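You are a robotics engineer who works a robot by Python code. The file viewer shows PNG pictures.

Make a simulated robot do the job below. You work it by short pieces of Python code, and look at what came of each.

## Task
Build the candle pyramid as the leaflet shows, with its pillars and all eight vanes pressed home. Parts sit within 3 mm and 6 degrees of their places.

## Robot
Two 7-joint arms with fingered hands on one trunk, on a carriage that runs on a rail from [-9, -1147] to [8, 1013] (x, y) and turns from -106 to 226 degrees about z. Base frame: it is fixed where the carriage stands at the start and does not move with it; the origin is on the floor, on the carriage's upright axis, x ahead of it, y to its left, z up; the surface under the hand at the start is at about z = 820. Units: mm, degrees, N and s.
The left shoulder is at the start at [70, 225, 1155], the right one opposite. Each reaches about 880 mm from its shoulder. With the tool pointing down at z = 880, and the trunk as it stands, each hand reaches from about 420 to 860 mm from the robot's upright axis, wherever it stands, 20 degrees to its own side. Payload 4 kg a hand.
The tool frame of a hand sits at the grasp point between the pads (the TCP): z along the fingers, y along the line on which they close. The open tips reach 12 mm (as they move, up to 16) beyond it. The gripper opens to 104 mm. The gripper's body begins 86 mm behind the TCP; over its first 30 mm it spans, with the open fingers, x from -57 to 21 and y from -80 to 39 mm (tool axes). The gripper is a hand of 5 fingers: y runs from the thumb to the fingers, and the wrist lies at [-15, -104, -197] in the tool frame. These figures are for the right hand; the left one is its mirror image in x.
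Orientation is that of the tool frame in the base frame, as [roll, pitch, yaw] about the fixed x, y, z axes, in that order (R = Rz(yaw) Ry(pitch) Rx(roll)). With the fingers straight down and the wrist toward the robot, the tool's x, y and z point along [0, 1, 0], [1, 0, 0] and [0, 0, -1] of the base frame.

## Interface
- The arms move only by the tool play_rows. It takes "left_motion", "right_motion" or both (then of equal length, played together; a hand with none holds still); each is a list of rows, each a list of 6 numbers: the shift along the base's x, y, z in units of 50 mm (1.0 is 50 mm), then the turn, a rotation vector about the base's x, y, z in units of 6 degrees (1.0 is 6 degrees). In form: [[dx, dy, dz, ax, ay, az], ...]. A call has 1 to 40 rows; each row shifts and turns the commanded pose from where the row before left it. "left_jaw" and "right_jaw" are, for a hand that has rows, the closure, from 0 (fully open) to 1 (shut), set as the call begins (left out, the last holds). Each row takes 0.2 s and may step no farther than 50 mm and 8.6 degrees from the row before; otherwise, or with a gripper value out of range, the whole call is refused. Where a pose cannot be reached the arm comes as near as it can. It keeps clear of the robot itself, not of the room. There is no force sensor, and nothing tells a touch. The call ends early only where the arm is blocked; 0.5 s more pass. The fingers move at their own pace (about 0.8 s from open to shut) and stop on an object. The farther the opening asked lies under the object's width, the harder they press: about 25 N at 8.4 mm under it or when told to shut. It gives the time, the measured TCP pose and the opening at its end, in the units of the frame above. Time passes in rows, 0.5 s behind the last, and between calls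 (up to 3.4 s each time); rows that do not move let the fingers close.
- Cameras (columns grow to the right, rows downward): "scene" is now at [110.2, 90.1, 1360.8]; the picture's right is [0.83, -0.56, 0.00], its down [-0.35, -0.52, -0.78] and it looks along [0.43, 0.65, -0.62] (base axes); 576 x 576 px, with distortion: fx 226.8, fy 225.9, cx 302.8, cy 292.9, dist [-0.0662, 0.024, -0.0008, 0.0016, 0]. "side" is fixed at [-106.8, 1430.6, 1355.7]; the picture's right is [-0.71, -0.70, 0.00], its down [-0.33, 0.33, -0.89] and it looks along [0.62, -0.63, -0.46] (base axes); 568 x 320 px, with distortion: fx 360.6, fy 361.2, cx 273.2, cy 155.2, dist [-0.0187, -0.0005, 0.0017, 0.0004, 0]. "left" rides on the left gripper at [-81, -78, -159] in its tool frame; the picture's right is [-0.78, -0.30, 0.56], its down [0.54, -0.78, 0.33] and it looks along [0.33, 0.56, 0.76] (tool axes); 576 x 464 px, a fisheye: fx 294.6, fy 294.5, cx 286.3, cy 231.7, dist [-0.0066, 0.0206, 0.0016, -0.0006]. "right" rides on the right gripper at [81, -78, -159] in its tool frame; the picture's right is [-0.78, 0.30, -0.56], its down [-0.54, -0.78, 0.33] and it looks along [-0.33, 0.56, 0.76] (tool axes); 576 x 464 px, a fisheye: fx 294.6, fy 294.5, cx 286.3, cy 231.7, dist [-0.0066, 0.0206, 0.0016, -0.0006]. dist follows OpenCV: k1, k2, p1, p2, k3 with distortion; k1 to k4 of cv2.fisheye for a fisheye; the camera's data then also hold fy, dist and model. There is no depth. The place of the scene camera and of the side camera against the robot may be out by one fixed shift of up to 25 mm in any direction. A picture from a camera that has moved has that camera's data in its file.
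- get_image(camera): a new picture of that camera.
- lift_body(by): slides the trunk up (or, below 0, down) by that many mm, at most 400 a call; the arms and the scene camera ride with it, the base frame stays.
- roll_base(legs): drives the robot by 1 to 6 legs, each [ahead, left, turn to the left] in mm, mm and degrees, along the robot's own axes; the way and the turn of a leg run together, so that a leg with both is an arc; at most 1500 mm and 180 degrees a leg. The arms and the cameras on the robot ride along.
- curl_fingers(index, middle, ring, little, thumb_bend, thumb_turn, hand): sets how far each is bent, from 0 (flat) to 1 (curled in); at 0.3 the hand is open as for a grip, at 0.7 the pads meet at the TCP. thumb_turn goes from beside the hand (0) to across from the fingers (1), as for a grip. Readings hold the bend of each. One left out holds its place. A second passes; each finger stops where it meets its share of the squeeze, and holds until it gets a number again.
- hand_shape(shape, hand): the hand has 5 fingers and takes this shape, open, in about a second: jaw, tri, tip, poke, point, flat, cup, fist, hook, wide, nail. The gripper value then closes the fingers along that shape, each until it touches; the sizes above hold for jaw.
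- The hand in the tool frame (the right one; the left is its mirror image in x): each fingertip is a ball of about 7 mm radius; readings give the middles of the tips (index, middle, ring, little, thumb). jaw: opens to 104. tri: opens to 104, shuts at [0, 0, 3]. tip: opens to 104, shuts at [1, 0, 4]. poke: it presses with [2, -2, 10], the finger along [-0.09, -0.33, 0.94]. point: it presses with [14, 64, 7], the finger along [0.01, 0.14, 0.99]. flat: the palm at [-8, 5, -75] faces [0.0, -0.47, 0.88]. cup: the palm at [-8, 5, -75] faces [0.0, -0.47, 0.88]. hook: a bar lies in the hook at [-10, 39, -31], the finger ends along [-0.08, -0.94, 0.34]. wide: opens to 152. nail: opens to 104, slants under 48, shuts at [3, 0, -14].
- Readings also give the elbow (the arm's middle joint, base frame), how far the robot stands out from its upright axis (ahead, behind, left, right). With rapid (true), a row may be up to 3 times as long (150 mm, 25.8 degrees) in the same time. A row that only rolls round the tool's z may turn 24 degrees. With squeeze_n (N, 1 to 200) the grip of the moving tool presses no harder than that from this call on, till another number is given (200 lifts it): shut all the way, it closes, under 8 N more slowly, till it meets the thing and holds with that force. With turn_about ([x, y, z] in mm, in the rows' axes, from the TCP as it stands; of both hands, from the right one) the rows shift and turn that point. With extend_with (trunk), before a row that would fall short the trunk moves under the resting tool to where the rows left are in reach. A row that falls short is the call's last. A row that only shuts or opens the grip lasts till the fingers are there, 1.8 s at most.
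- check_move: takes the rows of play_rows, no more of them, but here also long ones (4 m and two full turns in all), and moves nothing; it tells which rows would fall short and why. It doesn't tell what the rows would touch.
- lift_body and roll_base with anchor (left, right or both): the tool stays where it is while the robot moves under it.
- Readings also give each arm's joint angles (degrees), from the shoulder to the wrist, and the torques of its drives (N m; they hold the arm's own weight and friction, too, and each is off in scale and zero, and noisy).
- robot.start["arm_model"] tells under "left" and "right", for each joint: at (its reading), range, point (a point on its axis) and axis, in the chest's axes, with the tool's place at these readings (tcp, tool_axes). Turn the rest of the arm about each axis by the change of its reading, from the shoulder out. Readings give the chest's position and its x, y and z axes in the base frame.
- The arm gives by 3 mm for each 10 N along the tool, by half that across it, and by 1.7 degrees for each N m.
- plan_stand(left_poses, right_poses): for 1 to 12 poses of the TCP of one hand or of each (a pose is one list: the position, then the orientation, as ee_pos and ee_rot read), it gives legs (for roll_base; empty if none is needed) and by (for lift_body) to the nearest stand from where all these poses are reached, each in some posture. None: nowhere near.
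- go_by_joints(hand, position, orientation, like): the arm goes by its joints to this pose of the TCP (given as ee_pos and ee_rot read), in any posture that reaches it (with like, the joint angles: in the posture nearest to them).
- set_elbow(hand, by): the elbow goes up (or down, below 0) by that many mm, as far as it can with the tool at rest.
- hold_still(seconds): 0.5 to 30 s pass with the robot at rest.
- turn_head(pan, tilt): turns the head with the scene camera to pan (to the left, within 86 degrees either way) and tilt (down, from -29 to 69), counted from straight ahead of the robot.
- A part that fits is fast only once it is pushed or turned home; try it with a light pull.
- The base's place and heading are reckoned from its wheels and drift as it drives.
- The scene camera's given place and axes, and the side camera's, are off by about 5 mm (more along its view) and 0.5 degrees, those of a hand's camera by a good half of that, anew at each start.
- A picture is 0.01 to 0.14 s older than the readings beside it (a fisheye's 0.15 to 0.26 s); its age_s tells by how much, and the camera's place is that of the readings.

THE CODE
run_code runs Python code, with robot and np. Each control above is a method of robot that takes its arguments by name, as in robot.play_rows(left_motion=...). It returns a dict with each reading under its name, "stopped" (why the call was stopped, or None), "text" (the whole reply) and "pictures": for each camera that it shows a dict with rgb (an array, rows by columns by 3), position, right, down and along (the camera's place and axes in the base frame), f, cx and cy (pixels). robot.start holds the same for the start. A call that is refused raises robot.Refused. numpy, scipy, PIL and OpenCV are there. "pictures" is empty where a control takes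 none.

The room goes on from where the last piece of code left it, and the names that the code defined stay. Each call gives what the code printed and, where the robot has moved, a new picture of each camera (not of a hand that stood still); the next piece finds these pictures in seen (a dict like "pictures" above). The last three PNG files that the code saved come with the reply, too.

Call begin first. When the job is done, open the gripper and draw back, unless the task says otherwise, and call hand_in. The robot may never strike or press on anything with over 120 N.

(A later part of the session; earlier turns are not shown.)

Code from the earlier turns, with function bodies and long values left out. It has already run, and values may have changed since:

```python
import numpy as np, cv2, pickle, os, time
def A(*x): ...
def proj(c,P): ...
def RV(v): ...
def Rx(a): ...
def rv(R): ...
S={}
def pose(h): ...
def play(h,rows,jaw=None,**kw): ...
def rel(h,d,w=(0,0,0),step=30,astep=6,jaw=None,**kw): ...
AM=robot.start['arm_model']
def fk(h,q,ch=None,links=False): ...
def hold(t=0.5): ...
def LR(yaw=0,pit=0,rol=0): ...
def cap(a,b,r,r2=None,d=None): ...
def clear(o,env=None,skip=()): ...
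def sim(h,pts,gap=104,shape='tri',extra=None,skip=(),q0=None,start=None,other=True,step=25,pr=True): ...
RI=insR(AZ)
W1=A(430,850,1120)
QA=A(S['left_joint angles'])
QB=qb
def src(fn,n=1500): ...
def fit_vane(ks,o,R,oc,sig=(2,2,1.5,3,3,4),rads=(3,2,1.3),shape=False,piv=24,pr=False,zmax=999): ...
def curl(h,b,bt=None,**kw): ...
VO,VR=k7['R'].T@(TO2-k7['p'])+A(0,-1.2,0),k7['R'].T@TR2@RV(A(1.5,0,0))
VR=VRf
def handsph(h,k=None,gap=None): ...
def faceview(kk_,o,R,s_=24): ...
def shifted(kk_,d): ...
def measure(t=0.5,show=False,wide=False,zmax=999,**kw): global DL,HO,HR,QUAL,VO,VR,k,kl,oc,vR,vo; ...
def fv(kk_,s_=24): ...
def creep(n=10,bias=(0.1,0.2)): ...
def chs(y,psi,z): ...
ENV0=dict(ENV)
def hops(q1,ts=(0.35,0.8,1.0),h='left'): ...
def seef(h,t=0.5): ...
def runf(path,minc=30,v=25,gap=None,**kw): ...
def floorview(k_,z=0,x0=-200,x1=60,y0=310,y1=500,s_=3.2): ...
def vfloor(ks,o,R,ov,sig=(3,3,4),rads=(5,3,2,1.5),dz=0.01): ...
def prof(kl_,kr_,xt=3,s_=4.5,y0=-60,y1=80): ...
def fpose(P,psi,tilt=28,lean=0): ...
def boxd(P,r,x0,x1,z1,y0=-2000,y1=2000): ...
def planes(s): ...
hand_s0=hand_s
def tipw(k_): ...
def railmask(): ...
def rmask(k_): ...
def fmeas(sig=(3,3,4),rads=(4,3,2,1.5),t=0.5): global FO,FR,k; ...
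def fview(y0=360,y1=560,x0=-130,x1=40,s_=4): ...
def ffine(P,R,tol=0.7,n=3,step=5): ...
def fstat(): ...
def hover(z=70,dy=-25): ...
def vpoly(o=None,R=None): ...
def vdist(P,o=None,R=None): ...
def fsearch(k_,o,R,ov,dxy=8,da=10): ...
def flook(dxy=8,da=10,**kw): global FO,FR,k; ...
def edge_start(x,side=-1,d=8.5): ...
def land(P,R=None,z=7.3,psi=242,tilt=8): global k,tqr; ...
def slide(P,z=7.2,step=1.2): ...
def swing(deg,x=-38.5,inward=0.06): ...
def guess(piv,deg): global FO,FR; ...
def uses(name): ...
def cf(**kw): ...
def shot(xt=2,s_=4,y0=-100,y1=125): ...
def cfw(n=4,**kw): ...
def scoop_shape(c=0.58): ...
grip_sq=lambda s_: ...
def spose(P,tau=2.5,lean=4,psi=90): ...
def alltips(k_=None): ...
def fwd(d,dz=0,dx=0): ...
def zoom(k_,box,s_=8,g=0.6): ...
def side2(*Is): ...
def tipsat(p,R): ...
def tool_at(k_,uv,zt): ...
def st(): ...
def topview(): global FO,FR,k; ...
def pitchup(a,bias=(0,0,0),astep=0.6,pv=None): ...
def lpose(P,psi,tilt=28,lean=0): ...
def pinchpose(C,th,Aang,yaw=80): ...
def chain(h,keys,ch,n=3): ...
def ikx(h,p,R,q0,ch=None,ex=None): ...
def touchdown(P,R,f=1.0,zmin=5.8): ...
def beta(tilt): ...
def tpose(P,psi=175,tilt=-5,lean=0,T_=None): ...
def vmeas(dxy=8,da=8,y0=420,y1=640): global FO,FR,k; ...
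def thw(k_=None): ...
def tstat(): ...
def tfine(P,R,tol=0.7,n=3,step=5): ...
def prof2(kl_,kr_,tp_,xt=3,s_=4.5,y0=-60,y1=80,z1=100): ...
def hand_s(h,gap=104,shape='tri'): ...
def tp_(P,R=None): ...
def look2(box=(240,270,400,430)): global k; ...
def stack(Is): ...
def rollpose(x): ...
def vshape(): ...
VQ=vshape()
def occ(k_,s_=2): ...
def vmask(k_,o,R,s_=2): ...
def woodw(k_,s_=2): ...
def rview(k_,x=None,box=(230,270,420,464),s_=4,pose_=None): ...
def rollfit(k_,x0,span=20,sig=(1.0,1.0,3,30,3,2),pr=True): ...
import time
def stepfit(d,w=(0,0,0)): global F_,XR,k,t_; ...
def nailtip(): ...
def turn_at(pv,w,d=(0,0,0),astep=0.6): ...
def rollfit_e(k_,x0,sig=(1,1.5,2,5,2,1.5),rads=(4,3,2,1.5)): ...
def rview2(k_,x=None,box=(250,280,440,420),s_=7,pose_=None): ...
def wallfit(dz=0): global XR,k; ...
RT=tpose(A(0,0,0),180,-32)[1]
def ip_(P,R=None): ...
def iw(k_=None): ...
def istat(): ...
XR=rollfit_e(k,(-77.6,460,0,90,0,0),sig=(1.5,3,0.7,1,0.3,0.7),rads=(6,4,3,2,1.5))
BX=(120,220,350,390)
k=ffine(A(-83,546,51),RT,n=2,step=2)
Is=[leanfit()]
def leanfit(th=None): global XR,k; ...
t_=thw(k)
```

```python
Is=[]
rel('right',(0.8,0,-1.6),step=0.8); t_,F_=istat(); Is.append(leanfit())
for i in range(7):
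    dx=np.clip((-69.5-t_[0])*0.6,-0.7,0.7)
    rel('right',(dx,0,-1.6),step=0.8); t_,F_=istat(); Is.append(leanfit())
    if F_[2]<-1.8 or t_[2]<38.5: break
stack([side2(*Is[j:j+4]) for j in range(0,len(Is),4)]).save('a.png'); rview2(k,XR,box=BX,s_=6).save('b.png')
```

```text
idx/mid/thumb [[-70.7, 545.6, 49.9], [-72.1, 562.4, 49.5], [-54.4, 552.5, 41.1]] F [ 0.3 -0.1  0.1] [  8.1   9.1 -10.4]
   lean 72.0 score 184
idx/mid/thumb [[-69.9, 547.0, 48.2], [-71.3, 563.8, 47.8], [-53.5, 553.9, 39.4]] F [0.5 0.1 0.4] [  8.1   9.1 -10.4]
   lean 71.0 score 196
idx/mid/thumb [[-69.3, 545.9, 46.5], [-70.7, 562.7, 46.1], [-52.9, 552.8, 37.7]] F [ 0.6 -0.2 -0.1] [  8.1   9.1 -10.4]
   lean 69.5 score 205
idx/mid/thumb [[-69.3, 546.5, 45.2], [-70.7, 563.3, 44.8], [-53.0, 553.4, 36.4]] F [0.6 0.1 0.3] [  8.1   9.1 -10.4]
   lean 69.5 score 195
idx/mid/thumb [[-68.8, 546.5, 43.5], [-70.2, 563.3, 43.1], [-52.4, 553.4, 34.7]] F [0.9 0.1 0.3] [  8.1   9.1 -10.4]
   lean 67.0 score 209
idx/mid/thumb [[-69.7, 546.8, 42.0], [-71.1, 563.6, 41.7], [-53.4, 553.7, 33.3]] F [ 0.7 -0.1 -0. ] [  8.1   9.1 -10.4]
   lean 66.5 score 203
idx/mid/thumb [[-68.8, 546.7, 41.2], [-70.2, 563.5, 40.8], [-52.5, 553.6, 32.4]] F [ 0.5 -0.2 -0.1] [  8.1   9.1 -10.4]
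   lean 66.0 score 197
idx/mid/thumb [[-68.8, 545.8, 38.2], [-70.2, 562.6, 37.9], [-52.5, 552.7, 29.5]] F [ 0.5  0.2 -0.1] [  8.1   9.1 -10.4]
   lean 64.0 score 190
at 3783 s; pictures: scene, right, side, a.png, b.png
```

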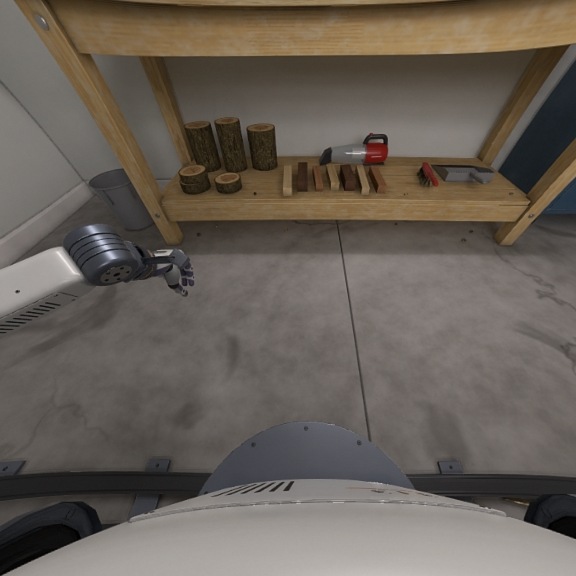

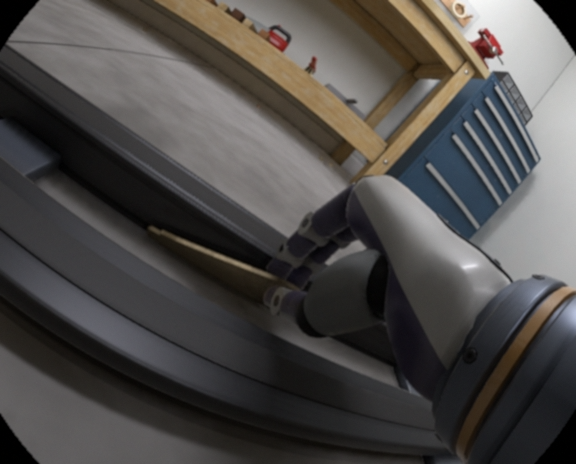

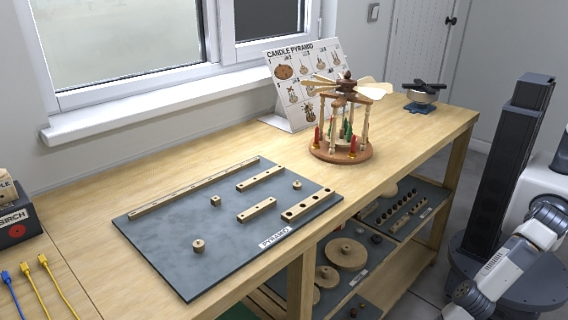

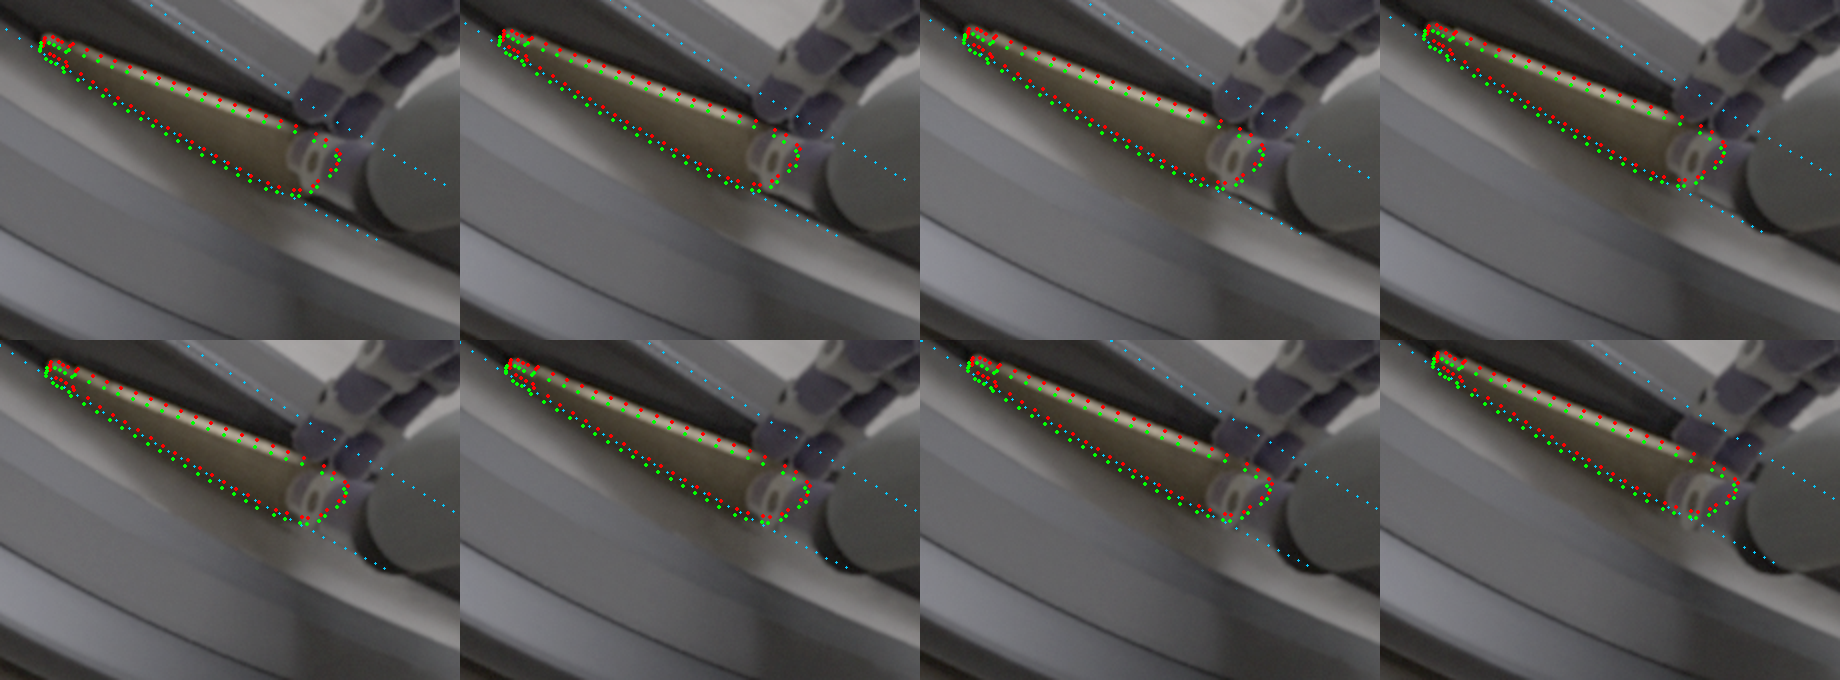

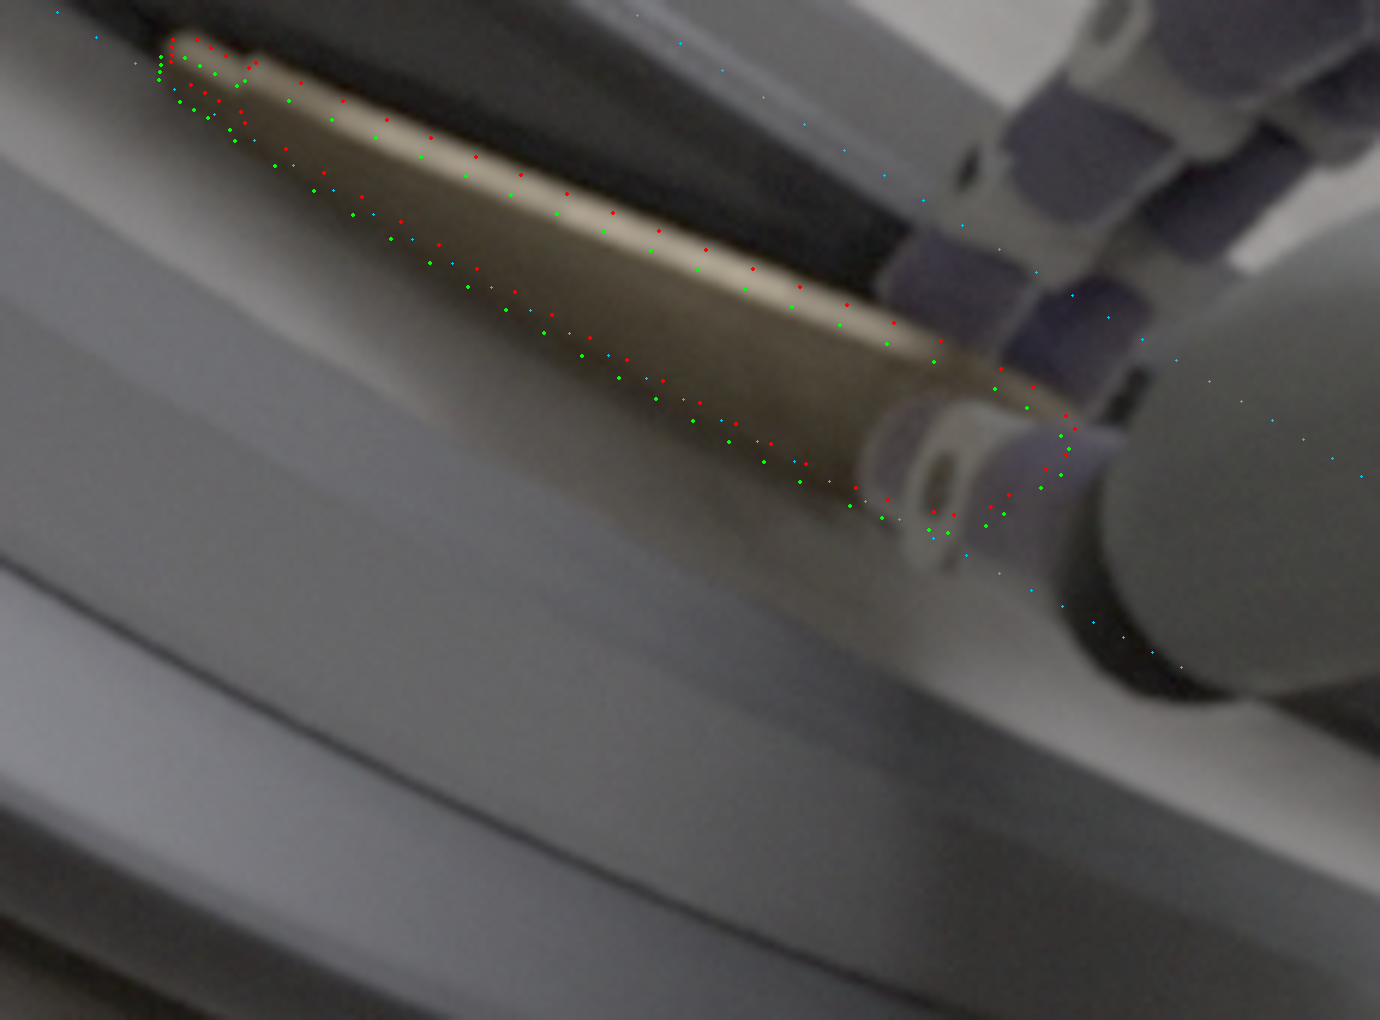

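```python
for i in range(3):
    d_=A(-70.5,0,34.6)-t_*A(1,0,1); 
    if np.linalg.norm(d_)<0.7: break
    rel('right',np.clip(d_*0.8,-1.8,1.8),step=0.8); t_,F_=istat()
leanfit()
play('right',[[0]*6],None,squeeze_n=3)
curl('right',0.715); hold(0.5); t_,F_=istat(); print(S['right_fingertips'],S['right_bend']); I1=leanfit()
k1_=k
rel('right',(2,0,4),step=1); t_,F_=istat(); k=seef('right',0)
side2(zoom(k1_,BX,4),zoom(k,BX,4)).save('a.png')
```

```text
idx/mid/thumb [[-70.6, 547.0, 37.3], [-72.0, 563.7, 36.9], [-54.3, 553.9, 28.5]] F [ 0.2 -0.5 -1.2] [  8.1   9.1 -10.4]
idx/mid/thumb [[-70.3, 546.7, 36.0], [-69.8, 563.8, 34.3], [-54.9, 552.0, 27.8]] F [-1.2  0.9 -1.2] [ 8.1  6.8 -9.3]
idx/mid/thumb [[-71.0, 546.9, 35.7], [-70.1, 563.4, 35.1], [-56.2, 552.3, 27.1]] F [-1.6  0.2 -2.9] [ 8.1  7.  -9. ]
   lean 66.0 score 195
idx/mid/thumb [[-70.9, 547.4, 34.6], [-68.8, 563.7, 34.6], [-56.4, 551.4, 26.9]] F [-0.9  0.1 -2. ] [ 7.5  5.7 -8.9]
[[4.9, 7.5, 4.1], [-11.4, 5.7, 2.9], [-25.5, -9.5, -63.9], [-36.0, -10.1, -67.2], [0.9, -8.9, 2.9]] [0.7, 0.71, 1.0, 1.0, 0.7, 1.0]
   lean 67.0 score 166
idx/mid/thumb [[-68.4, 547.3, 38.0], [-67.6, 562.7, 38.3], [-54.1, 552.0, 29.5]] F [ 0.9 -0.1 -0.2] [ 7.5  7.  -9.1]
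at 3791 s; pictures: scene, side, a.png
```

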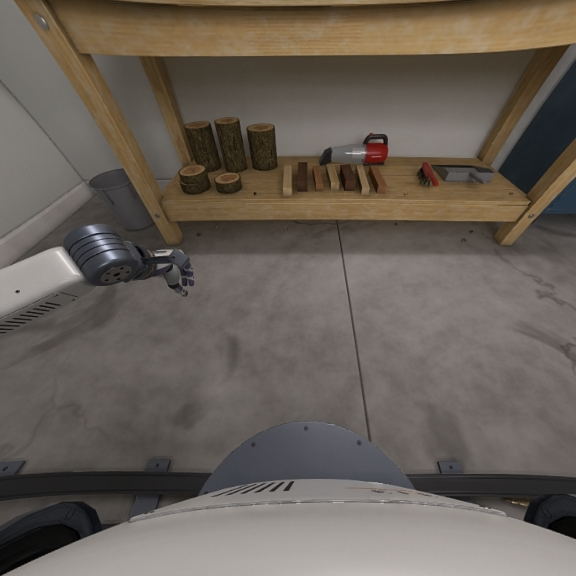

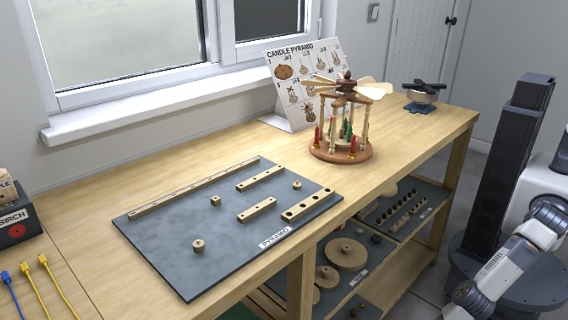

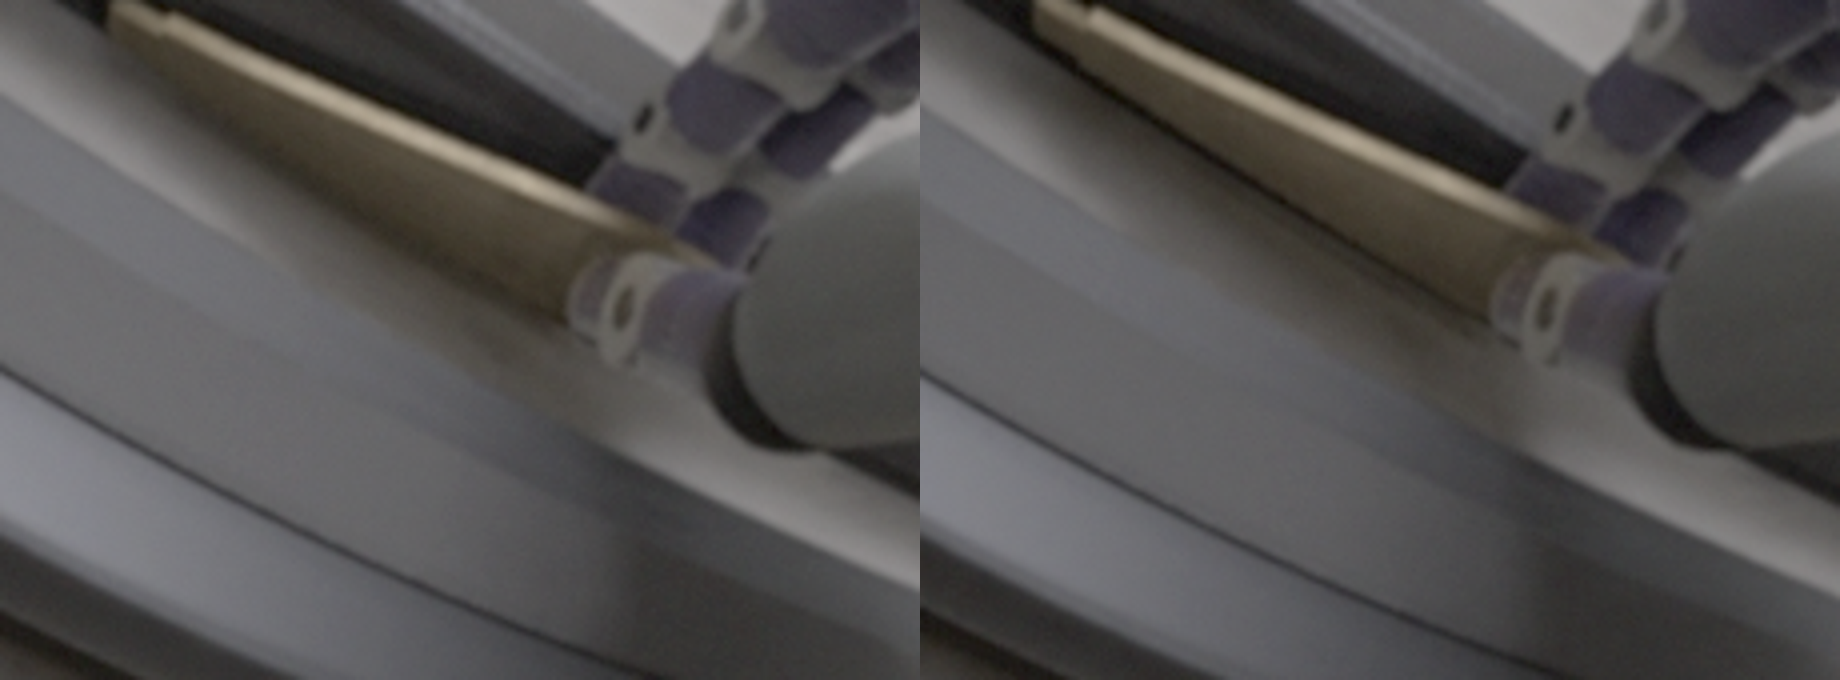

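```python
rel('right',(6,0,14),step=1.5); t_,F_=istat(); k1_=seef('right',0)
rel('right',(0,0,50),step=3); t_,F_=istat(); k=seef('right',0)
BX=(110,180,350,370); side2(zoom(k1_,BX,4),zoom(k,BX,4)).save('a.png'); print(S['right_fingertips'])
```

```text
idx/mid/thumb [[-63.8, 546.6, 50.6], [-63.0, 562.0, 50.9], [-49.5, 551.3, 42.1]] F [ 0.8 -0.4 -0.2] [ 7.5  7.  -9.1]
idx/mid/thumb [[-63.3, 547.3, 100.8], [-62.5, 562.7, 101.2], [-49.0, 552.0, 92.3]] F [ 1.3 -0.4  0.9] [ 7.5  7.  -9.1]
[[4.9, 7.5, 4.1], [-10.5, 7.0, 3.3], [-25.5, -9.5, -63.9], [-36.0, -10.1, -67.2], [0.2, -9.1, 3.7]]
at 3799 s; pictures: scene, right, side, a.png
```

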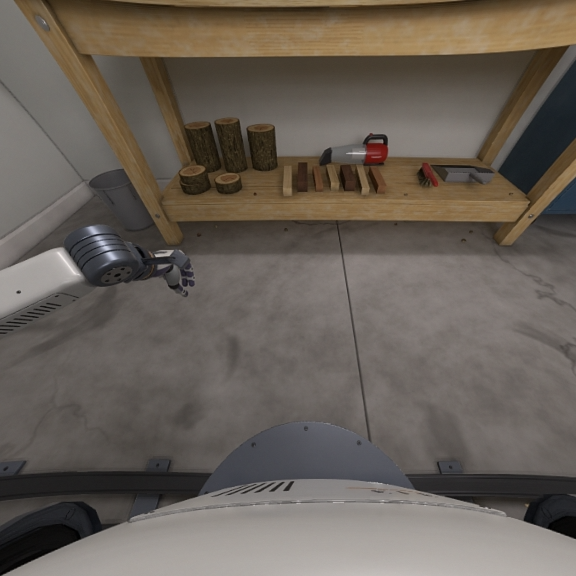

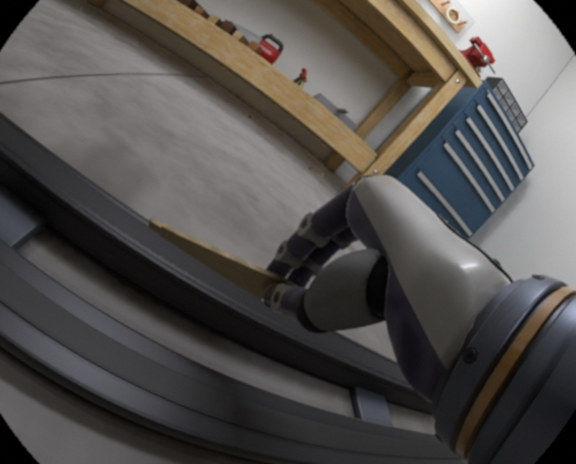

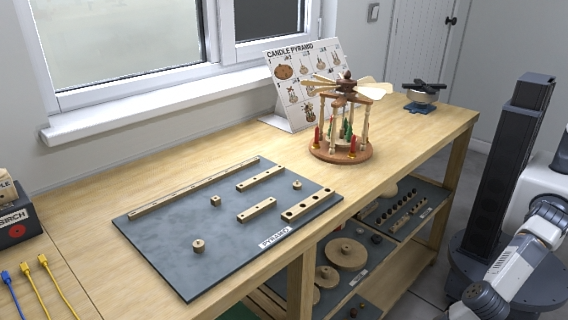

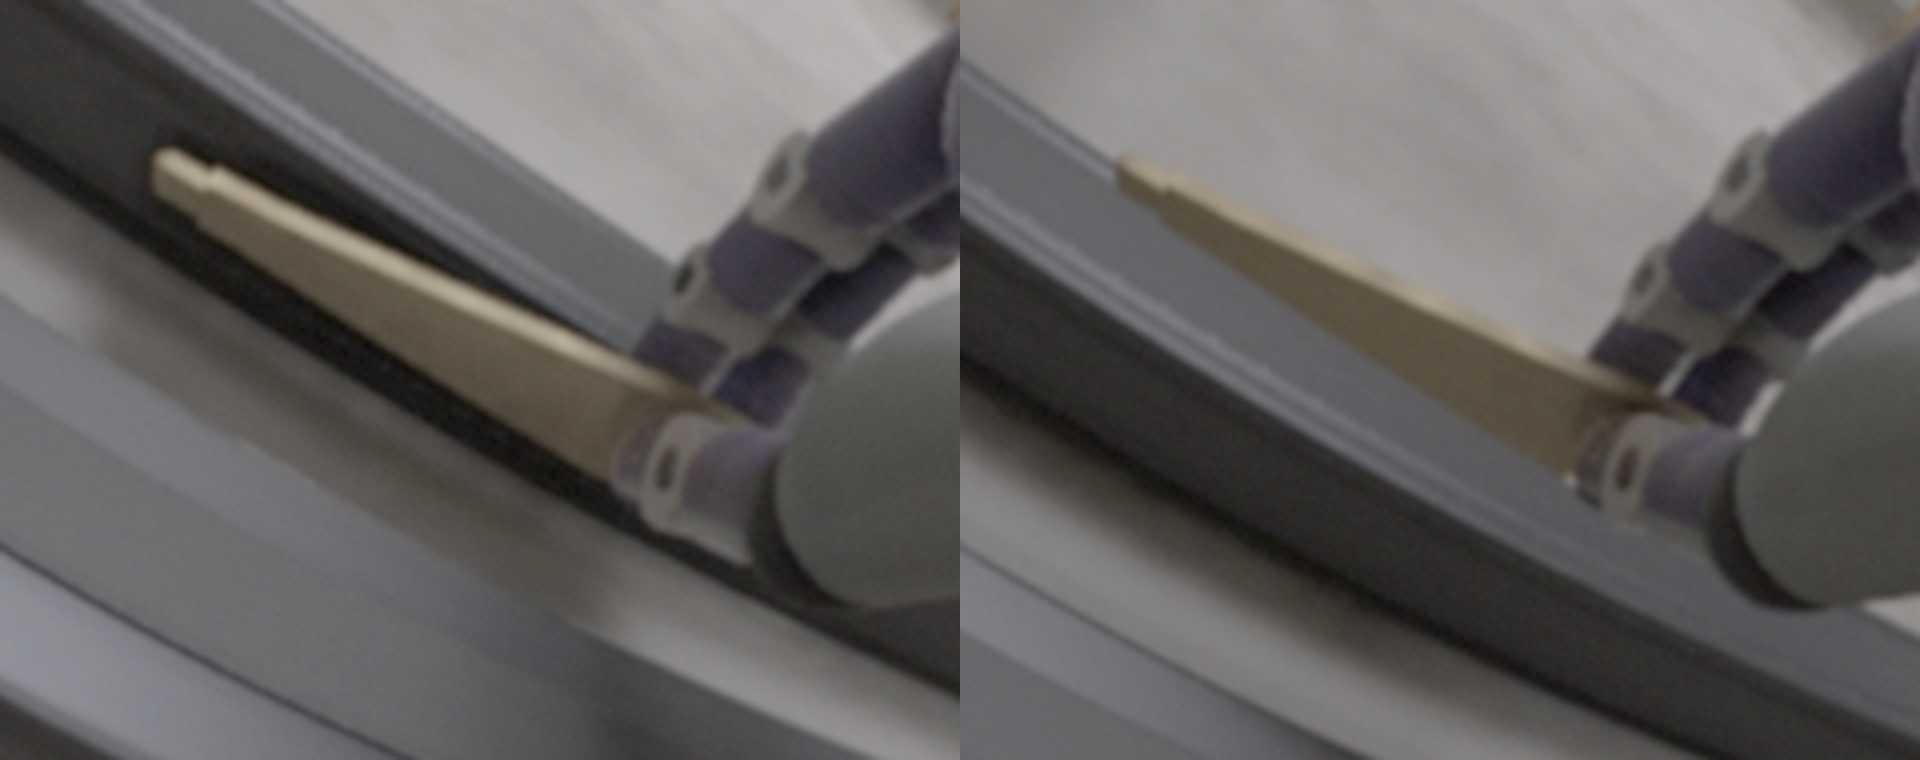

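```python
p,R=pose('right'); RV0=LR(180)
runf([(p+A(-100,-15,8),R),(A(-250,520,100),RV0),(A(-250,520,60),RV0)],minc=10,v=8,av=2,acc=2)
k=seef('right',0.5)
def infit(k_,o,R,sig=(4,2,4,4,4,4),rads=(6,4,3,2,1.5),piv=24):
    o,R=fit_vane([k_],o,R,rmask(k_),sig=sig,rads=rads,piv=piv,pr=True); return o,R
p,R=k['p'],k['R']
o_,R_=rollpose((p[0]+2.2,p[1]-91.5,0,90,0,p[2]-37.5))
VWo,VWR=infit(k,o_,R_)
def vrep(o,R_,k_=None):
    k_=k_ or k; Q=VQ@R_.T+o
    print('in tool: end',np.round((o-k_['p'])@k_['R'],1),'axis',np.round(R_[:,2]@k_['R'],2),'normal',np.round(R_[:,1]@k_['R'],2)); print('world: end',np.round(o,1),'tip',np.round(o+R_[:,2]*113.2,1),'low at tang %.1f, at wide end %.1f'%(Q[VQ[:,2]>90,2].min(),Q[VQ[:,2]<25,2].min()))
vrep(VWo,VWR); rview2(k,pose_=(VWo,VWR),box=BX,s_=6).save('a.png')
```

```text
[-154.  538.  108.] q [  -1.   74. -111.   67.   96.   89.    8.] mg 16  elb [-67. 489. 516.] | thumb-rail 45; fing-rail 53; thumb-strip 67
[-250.  520.  100.] q [  23.   90. -101.   89.   88.   25.    3.] mg 36  elb [-80. 508. 610.] | thumb-rail 62; fing-rail 84; thumb-floor 89
[-250.  520.   60.] q [  22.   83. -102.   81.   88.   28.    5.] mg 45  elb [-94. 503. 572.] | thumb-floor 49; fing-floor 49; ring-floor 89
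fit [ 2.87 -0.43 -0.77 -0.64  1.96  0.31] sd [2.52 1.15 0.81 1.19 2.59 0.45] n 61 med 0.23
in tool: end [-19.6  -1.5  11.1] axis [0.99 0.01 0.13] normal [-0.01  1.    0.  ]
world: end [-250.   538.3   49. ] tip [-251.2  426.2   33.6] low at tang 27.9, at wide end 25.3
at 3807 s; pictures: scene, right, side, a.png
```

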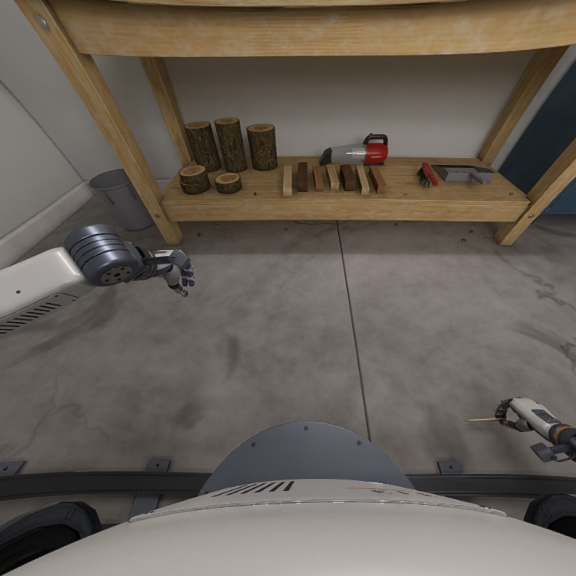

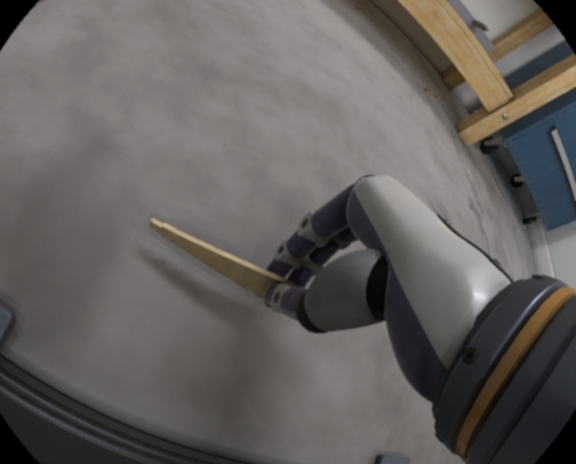

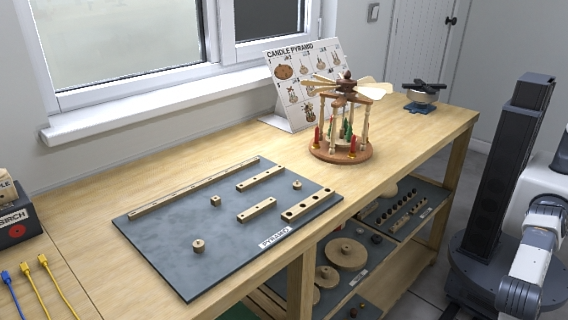

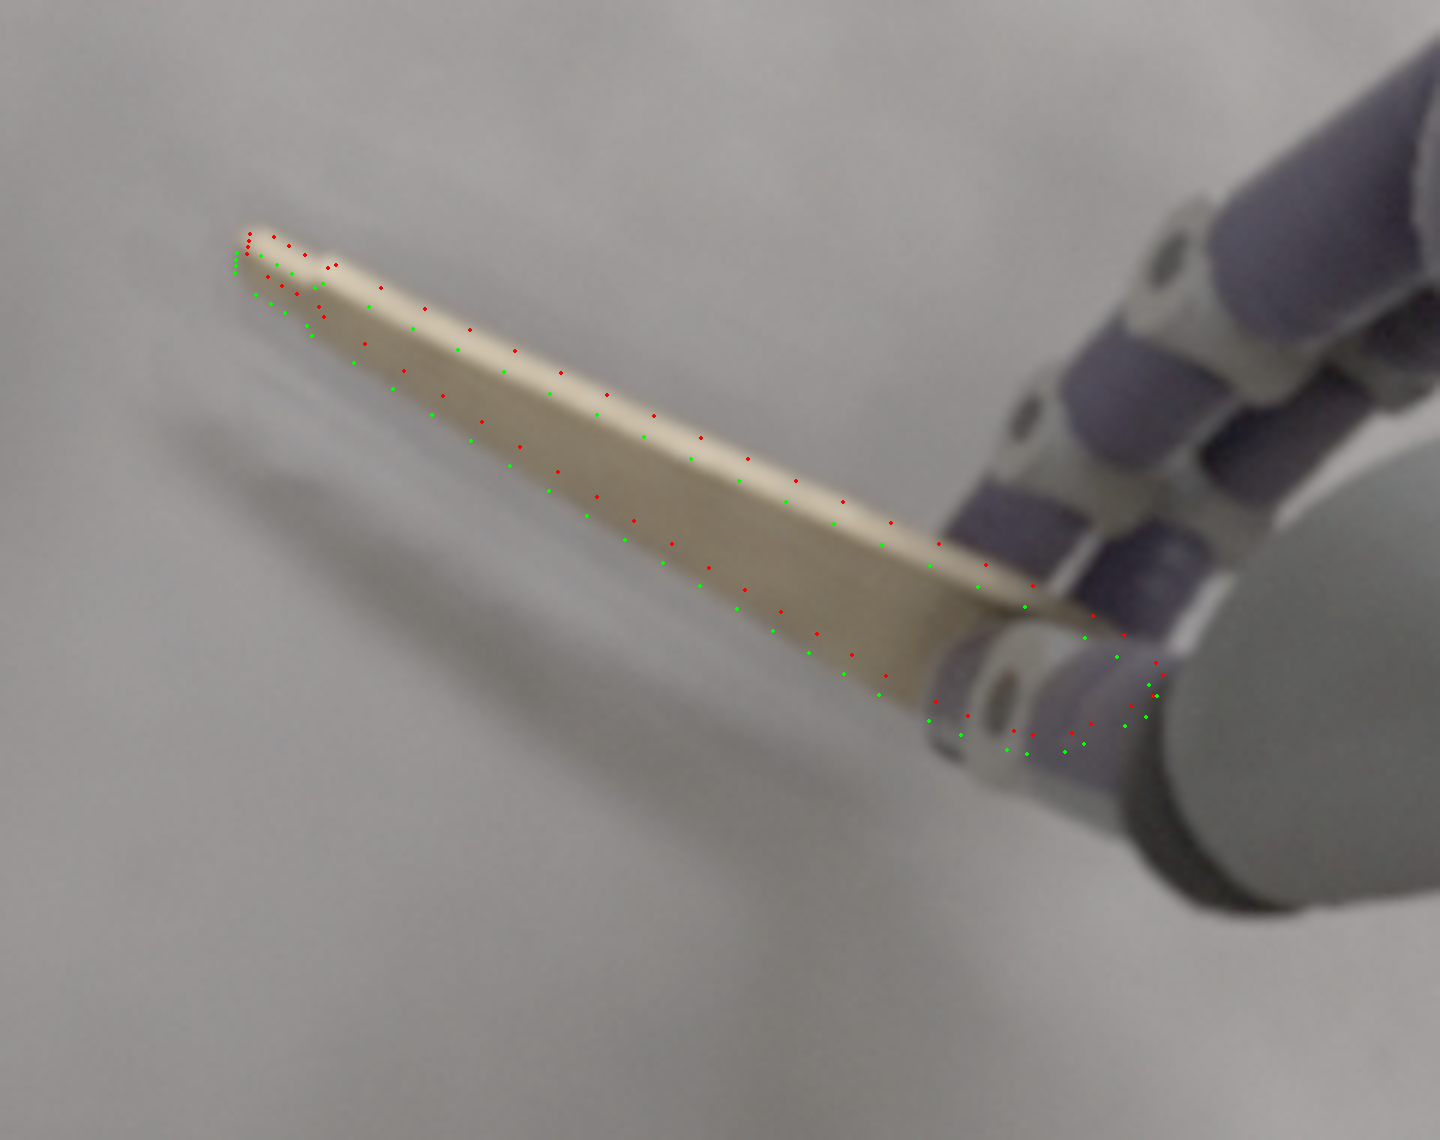

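```python
for n in ['chs','ik','iks','ikx','fk','robot_s','clear','jsim','hops','gj','planes0','carry','to_hub','set_env','others_az']:
    try: src(n)
    except Exception as e: print(n,'ERR',e)
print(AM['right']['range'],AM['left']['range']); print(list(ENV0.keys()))
```

```text
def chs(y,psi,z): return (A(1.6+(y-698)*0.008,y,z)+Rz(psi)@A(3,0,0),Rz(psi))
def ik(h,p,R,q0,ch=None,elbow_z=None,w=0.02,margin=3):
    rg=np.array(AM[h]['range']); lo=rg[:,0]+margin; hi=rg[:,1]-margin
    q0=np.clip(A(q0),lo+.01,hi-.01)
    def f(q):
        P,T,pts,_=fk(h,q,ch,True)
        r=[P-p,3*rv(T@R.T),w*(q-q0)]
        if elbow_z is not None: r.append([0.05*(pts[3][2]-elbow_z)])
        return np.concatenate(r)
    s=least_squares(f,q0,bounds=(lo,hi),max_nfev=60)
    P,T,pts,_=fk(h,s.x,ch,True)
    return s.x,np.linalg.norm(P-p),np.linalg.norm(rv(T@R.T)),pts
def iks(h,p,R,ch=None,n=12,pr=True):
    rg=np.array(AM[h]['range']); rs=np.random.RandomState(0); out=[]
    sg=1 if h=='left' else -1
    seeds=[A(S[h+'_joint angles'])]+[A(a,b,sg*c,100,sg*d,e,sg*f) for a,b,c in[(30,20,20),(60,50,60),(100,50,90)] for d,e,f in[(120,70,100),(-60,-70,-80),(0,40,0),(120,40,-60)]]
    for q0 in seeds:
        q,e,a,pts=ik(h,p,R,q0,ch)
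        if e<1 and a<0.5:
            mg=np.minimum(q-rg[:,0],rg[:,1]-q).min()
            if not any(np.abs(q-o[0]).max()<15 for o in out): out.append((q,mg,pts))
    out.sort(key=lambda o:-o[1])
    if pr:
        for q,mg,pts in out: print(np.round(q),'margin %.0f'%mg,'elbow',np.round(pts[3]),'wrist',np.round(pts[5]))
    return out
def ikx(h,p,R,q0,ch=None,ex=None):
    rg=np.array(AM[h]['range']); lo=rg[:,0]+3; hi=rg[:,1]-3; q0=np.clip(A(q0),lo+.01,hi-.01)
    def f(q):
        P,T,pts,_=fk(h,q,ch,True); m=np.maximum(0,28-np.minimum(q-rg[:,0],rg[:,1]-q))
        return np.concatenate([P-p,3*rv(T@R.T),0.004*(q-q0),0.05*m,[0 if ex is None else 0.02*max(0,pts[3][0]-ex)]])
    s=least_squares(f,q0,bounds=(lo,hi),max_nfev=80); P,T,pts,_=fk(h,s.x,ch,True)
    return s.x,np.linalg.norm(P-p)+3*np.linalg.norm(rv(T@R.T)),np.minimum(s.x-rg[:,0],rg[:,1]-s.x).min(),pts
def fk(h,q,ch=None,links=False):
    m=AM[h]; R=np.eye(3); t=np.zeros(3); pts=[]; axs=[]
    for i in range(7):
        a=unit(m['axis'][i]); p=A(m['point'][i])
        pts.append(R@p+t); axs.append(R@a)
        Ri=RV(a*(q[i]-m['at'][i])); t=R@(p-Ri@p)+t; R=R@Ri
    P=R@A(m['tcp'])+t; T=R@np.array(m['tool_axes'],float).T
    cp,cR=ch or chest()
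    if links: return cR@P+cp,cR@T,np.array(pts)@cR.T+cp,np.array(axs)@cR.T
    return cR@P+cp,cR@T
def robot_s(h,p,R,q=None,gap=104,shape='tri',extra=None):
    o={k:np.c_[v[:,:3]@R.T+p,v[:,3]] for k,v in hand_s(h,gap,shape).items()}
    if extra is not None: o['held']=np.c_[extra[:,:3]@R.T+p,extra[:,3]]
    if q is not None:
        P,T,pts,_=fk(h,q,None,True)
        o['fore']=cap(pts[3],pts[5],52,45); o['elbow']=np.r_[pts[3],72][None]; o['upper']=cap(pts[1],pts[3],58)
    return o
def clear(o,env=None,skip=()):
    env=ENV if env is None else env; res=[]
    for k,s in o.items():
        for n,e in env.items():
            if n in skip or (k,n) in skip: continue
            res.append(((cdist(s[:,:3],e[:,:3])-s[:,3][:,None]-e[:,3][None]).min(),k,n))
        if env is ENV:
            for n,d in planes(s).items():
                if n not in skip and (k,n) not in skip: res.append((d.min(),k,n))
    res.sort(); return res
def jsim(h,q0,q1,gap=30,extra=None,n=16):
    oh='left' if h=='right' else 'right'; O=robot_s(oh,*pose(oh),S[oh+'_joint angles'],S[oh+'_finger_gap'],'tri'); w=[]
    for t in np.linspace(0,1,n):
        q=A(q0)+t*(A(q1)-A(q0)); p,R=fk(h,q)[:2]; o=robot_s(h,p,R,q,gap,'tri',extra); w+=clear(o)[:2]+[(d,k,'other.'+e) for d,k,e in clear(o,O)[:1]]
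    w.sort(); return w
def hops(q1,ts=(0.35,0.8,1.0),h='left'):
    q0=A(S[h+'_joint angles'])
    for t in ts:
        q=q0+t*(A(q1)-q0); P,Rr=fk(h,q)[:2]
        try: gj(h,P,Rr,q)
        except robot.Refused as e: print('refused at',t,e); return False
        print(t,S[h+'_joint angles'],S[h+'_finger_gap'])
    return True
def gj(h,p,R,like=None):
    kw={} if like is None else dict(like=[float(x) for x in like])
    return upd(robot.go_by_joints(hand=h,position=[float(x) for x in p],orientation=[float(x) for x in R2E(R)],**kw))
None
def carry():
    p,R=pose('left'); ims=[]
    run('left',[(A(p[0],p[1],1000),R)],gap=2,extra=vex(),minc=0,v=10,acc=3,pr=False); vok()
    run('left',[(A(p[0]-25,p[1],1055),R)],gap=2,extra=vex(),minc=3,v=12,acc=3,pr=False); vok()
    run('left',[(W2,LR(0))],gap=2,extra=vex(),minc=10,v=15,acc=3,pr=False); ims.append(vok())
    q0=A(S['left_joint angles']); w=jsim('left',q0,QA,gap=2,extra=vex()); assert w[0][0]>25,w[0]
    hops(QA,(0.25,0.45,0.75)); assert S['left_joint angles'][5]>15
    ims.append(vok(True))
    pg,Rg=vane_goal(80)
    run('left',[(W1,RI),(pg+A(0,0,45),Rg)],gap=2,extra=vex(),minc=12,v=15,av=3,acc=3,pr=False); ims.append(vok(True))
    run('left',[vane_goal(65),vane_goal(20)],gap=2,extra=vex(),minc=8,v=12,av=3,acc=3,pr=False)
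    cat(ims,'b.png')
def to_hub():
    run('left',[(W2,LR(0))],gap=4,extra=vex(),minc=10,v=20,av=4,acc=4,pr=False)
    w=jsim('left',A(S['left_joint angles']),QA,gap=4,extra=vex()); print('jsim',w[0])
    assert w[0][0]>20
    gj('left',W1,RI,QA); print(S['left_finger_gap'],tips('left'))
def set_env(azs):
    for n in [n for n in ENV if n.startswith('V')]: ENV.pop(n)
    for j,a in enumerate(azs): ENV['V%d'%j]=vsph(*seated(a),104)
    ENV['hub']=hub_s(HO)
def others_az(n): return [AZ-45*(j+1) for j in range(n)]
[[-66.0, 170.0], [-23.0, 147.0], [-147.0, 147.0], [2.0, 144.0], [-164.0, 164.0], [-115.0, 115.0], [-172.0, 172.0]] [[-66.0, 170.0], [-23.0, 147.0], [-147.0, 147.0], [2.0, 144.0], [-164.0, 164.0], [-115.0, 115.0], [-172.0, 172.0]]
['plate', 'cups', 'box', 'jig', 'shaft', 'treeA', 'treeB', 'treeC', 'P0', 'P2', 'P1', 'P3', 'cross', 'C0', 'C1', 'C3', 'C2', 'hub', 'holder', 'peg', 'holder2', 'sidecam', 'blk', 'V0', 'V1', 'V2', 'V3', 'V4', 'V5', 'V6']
at 3807 s; pictures: none, as the robot has not moved
```

```python
print('QA',np.round(QA),'QB',np.round(QB),'W1',W1,'RI',np.round(RI,2),'VO',VO,np.round(VR,2))
CHT=chs(698,0,1366)
def robot_c(h,p,R,q,ch,gap=3):
    o={k_:np.c_[v[:,:3]@R.T+p,v[:,3]] for k_,v in hand_s0(h,gap,'tri').items()}
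    P,T,pts,_=fk(h,q,ch,True); o['fore']=cap(pts[3],pts[5],52,45); o['elbow']=np.r_[pts[3],72][None]; o['upper']=cap(pts[1],pts[3],58); return o
def right_from_left(pl,Rl,var,lam=20,ax=55):
    c=pl+Rl@A(2,-0.5,-21+ax); yr=Rl[:,1]*(-1 if var==1 else 1); a=Rl[:,2]; zz=np.cross(a,yr)
    l=np.radians(lam); xr=a*np.cos(l)+zz*np.sin(l); Rr=np.c_[xr,yr,np.cross(xr,yr)]
    return c-Rr@A(0,-0.8,3.5),Rr
t0_=time.time(); res=[]; rs=np.random.RandomState(1)
seedsR=[A(32,34,-43,119,21,-91,50),A(40,30,-30,100,-60,40,0),A(40,30,-30,100,60,-40,0),A(40,30,-30,100,60,40,0),A(40,30,-30,100,-100,50,-80)]
while time.time()-t0_<100:
    Rl=RV(rs.randn(3)*35)@RI; pl=A(450,760,1080)+rs.randn(3)*A(40,60,30); var=rs.choice([1,2])
    ql,e,ml,L=ikx('left',pl,Rl,QA,CHT)
    if e>1.5 or ml<20: continue
    pr_,Rr=right_from_left(pl,Rl,var)
    for sd in seedsR:
        qr,e,mr,L2=ikx('right',pr_,Rr,sd,CHT)
        if e<1.5 and mr>18:
            ol,orr=robot_c('left',pl,Rl,ql,CHT),robot_c('right',pr_,Rr,qr,CHT)
            low=min(min((v[:,2]-v[:,3]).min() for v in o.values()) for o in (ol,orr))
            res.append((var,min(ml,mr),pl,Rl,ql,qr,clear(ol,orr)[0],low)); break
print(len(res))
for var in (1,2):
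    for r_ in sorted([r_ for r_ in res if r_[0]==var],key=lambda r_:np.abs(r_[4]-QA).max()-r_[1])[:6]:
        Rr=right_from_left(r_[2],r_[3],var)[1]
        print(var,'mg %.0f'%r_[1],np.round(r_[2]),'zl',np.round(r_[3][:,2],2),'yl',np.round(r_[3][:,1],2),'zr',np.round(Rr[:,2],2),'ql',np.round(r_[4]),'qr',np.round(r_[5]),'%.0f %s %s'%r_[6],'low %.0f'%r_[7])
```

```text
QA [ 21.  63. -72. 106.  50.  62.  37.] QB [ 47.  70. -51. 126.  49. -73.  53.] W1 [ 430.  850. 1120.] RI [[ 0.77  0.54  0.34]
 [ 0.28  0.2  -0.94]
 [-0.57  0.82 -0.  ]] VO [-18.23  -0.11  -4.59] [[-0.7  -0.08  0.71]
 [ 0.04 -1.   -0.08]
 [ 0.71 -0.03  0.7 ]]
181
1 mg 27 [ 425.  781. 1049.] zl [ 0.17 -0.98 -0.08] yl [0.7  0.07 0.71] zr [ 0.59  0.5  -0.63] ql [ 25.  52. -79.  98.  45.  54.  45.] qr [  49.   22.  -69.  117. -124.   87.   59.] 8 thumb fing low 928
1 mg 28 [ 393.  750. 1115.] zl [ 0.19 -0.95  0.25] yl [0.9  0.27 0.34] zr [ 0.3   0.18 -0.94] ql [ 18.  51. -77. 113.  63.  52.  49.] qr [ 91.  15. -94. 105. -73.  87.  70.] 8 thumb fing low 966
1 mg 28 [ 434.  801. 1069.] zl [ 0.18 -0.98  0.09] yl [0.75 0.19 0.64] zr [ 0.54  0.38 -0.75] ql [ 24.  52. -78.  96.  48.  61.  53.] qr [  69.   15.  -82.  108. -107.   87.   68.] 8 thumb fing low 922
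1 mg 45 [ 520.  828. 1026.] zl [ 0.29 -0.86 -0.42] yl [ 0.02 -0.44  0.9 ] zr [0.8  0.55 0.25] ql [ 44.  50. -83.  76.  15.  62.  35.] qr [ 44.  24. -91.  99. -25. -32. -79.] 8 thumb fing low 955
1 mg 40 [ 498.  843. 1099.] zl [ 0.1  -0.91 -0.4 ] yl [ 0.78 -0.18  0.6 ] zr [ 0.54  0.66 -0.51] ql [ 46.  66. -83. 104.  37.  32.  67.] qr [  54.   18.  -64.  100. -107.   70.   50.] 8 thumb fing low 1054
1 mg 34 [ 457.  743. 1022.] zl [ 0.36 -0.88 -0.32] yl [ 0.65 -0.01  0.76] zr [ 0.51  0.75 -0.42] ql [ 20.  47. -71. 102.  56.  37.  18.] qr [  38.   34.  -60.  110. -113.   66.   25.] 8 thumb fing low 944
2 mg 28 [ 416.  765. 1094.] zl [ 0.21 -0.95  0.25] yl [0.98 0.22 0.01] zr [-0.13  0.55  0.82] ql [ 20.  54. -77. 114.  73.  44.  61.] qr [  25.   23.  -80.   79. -136.  -68.  -64.] 8 fing fing low 874
2 mg 27 [ 397.  728. 1126.] zl [ 0.32 -0.72  0.62] yl [0.69 0.62 0.37] zr [-0.72  0.54  0.44] ql [ 14.  29. -74.  96.  56.  78.  47.] qr [ 14.   4. -18.  76. 134. -87.  -7.] 8 fing fing low 904
2 mg 20 [ 490.  767. 1157.] zl [ 0.28 -0.8   0.52] yl [0.72 0.54 0.43] zr [-0.69  0.52  0.51] ql [ 24.  37. -70.  95.  62.  67.  55.] qr [ 30.  -3. -19.  51. 140. -90. -15.] 8 fing fing low 946
2 mg 24 [ 427.  741. 1094.] zl [-0.   -0.96  0.3 ] yl [0.9  0.13 0.42] zr [-0.42  0.58  0.7 ] ql [ 29.  45. -82.  96.  50.  58.  69.] qr [  38.   19.  -91.   62. -138.  -91.  -73.] 8 fing fing low 856
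2 mg 28 [ 450.  691. 1079.] zl [ 0.01 -1.    0.1 ] yl [ 0.99 -0.01 -0.16] zr [0.15 0.43 0.89] ql [ 31.  47. -77. 111.  85.  18.  60.] qr [   9.   22.  -60.   81. -136.  -65.  -60.] 8 fing fing low 860
2 mg 22 [ 360.  721. 1107.] zl [-0.24 -0.9   0.36] yl [0.18 0.33 0.93] zr [-0.82  0.58 -0.05] ql [ 20.  26. -60.  76.   7.  92.  57.] qr [ 45.  26. -78.  73.  -4.  93.  94.] 8 fing fing low 885
at 3807 s; pictures: none, as the robot has not moved
```

```python
HND=sorted([r_ for r_ in res if r_[0]==1],key=lambda r_:np.abs(r_[4]-QA).max()-r_[1])[:6]
VOr=(VWo-k['p'])@k['R']; VRr=k['R'].T@VWR
p,R=pose('right'); R2=Rx(-1.2)@LR(180)
sim('right',[(A(-250,486,18),Rx(30)@LR(180))],gap=5)
rel('right',(0,0,-19),rv(R2@R.T),step=3); k=seef('right'); tqr=list(S['right_joint torques'])
vrep(k['p']+k['R']@VOr,k['R']@VRr)
for i in range(9):
    rel('right',(0,0,-1.0),step=1); t_,F_=istat()
    if F_[2]<-0.9: break
k=seef('right',0); VWo,VWR=infit(k,k['p']+k['R']@VOr,k['R']@VRr,sig=(2,1,2,2,2,2),rads=(3,2,1.5)); vrep(VWo,VWR); rview2(k,pose_=(VWo,VWR),box=BX,s_=5).save('a.png')
```

```text
[-250.  486.   18.] q [ 16.  71. -99.  90. 144.  54. -68.] mg 20  elb [-108.  483.  504.] | fing-floor 5; thumb-floor 7; ring-floor 55
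in tool: end [-19.6  -1.5  11.1] axis [0.99 0.01 0.13] normal [-0.01  1.    0.  ]
world: end [-250.6  537.4   29.6] tip [-251.   424.9   17. ] low at tang 10.8, at wide end 6.4
idx/mid/thumb [[-259.6, 513.8, 36.0], [-259.2, 529.2, 36.4], [-243.1, 518.5, 36.2]] F [-0.3 -0.2 -1.1] [ 7.5  7.  -9.1]
fit [ 1.17 -0.28 -0.5   0.44  0.58 -0.39] sd [1.26 0.62 0.5  0.71 1.55 0.77] n 59 med 0.30
in tool: end [-19.9  -1.6  10.2] axis [ 0.99 -0.    0.12] normal [ 0.  1. -0.]
world: end [-250.7  538.5   29.3] tip [-250.1  425.9   17.9] low at tang 11.4, at wide end 6.3
at 3810 s; pictures: scene, right, side, a.png
```

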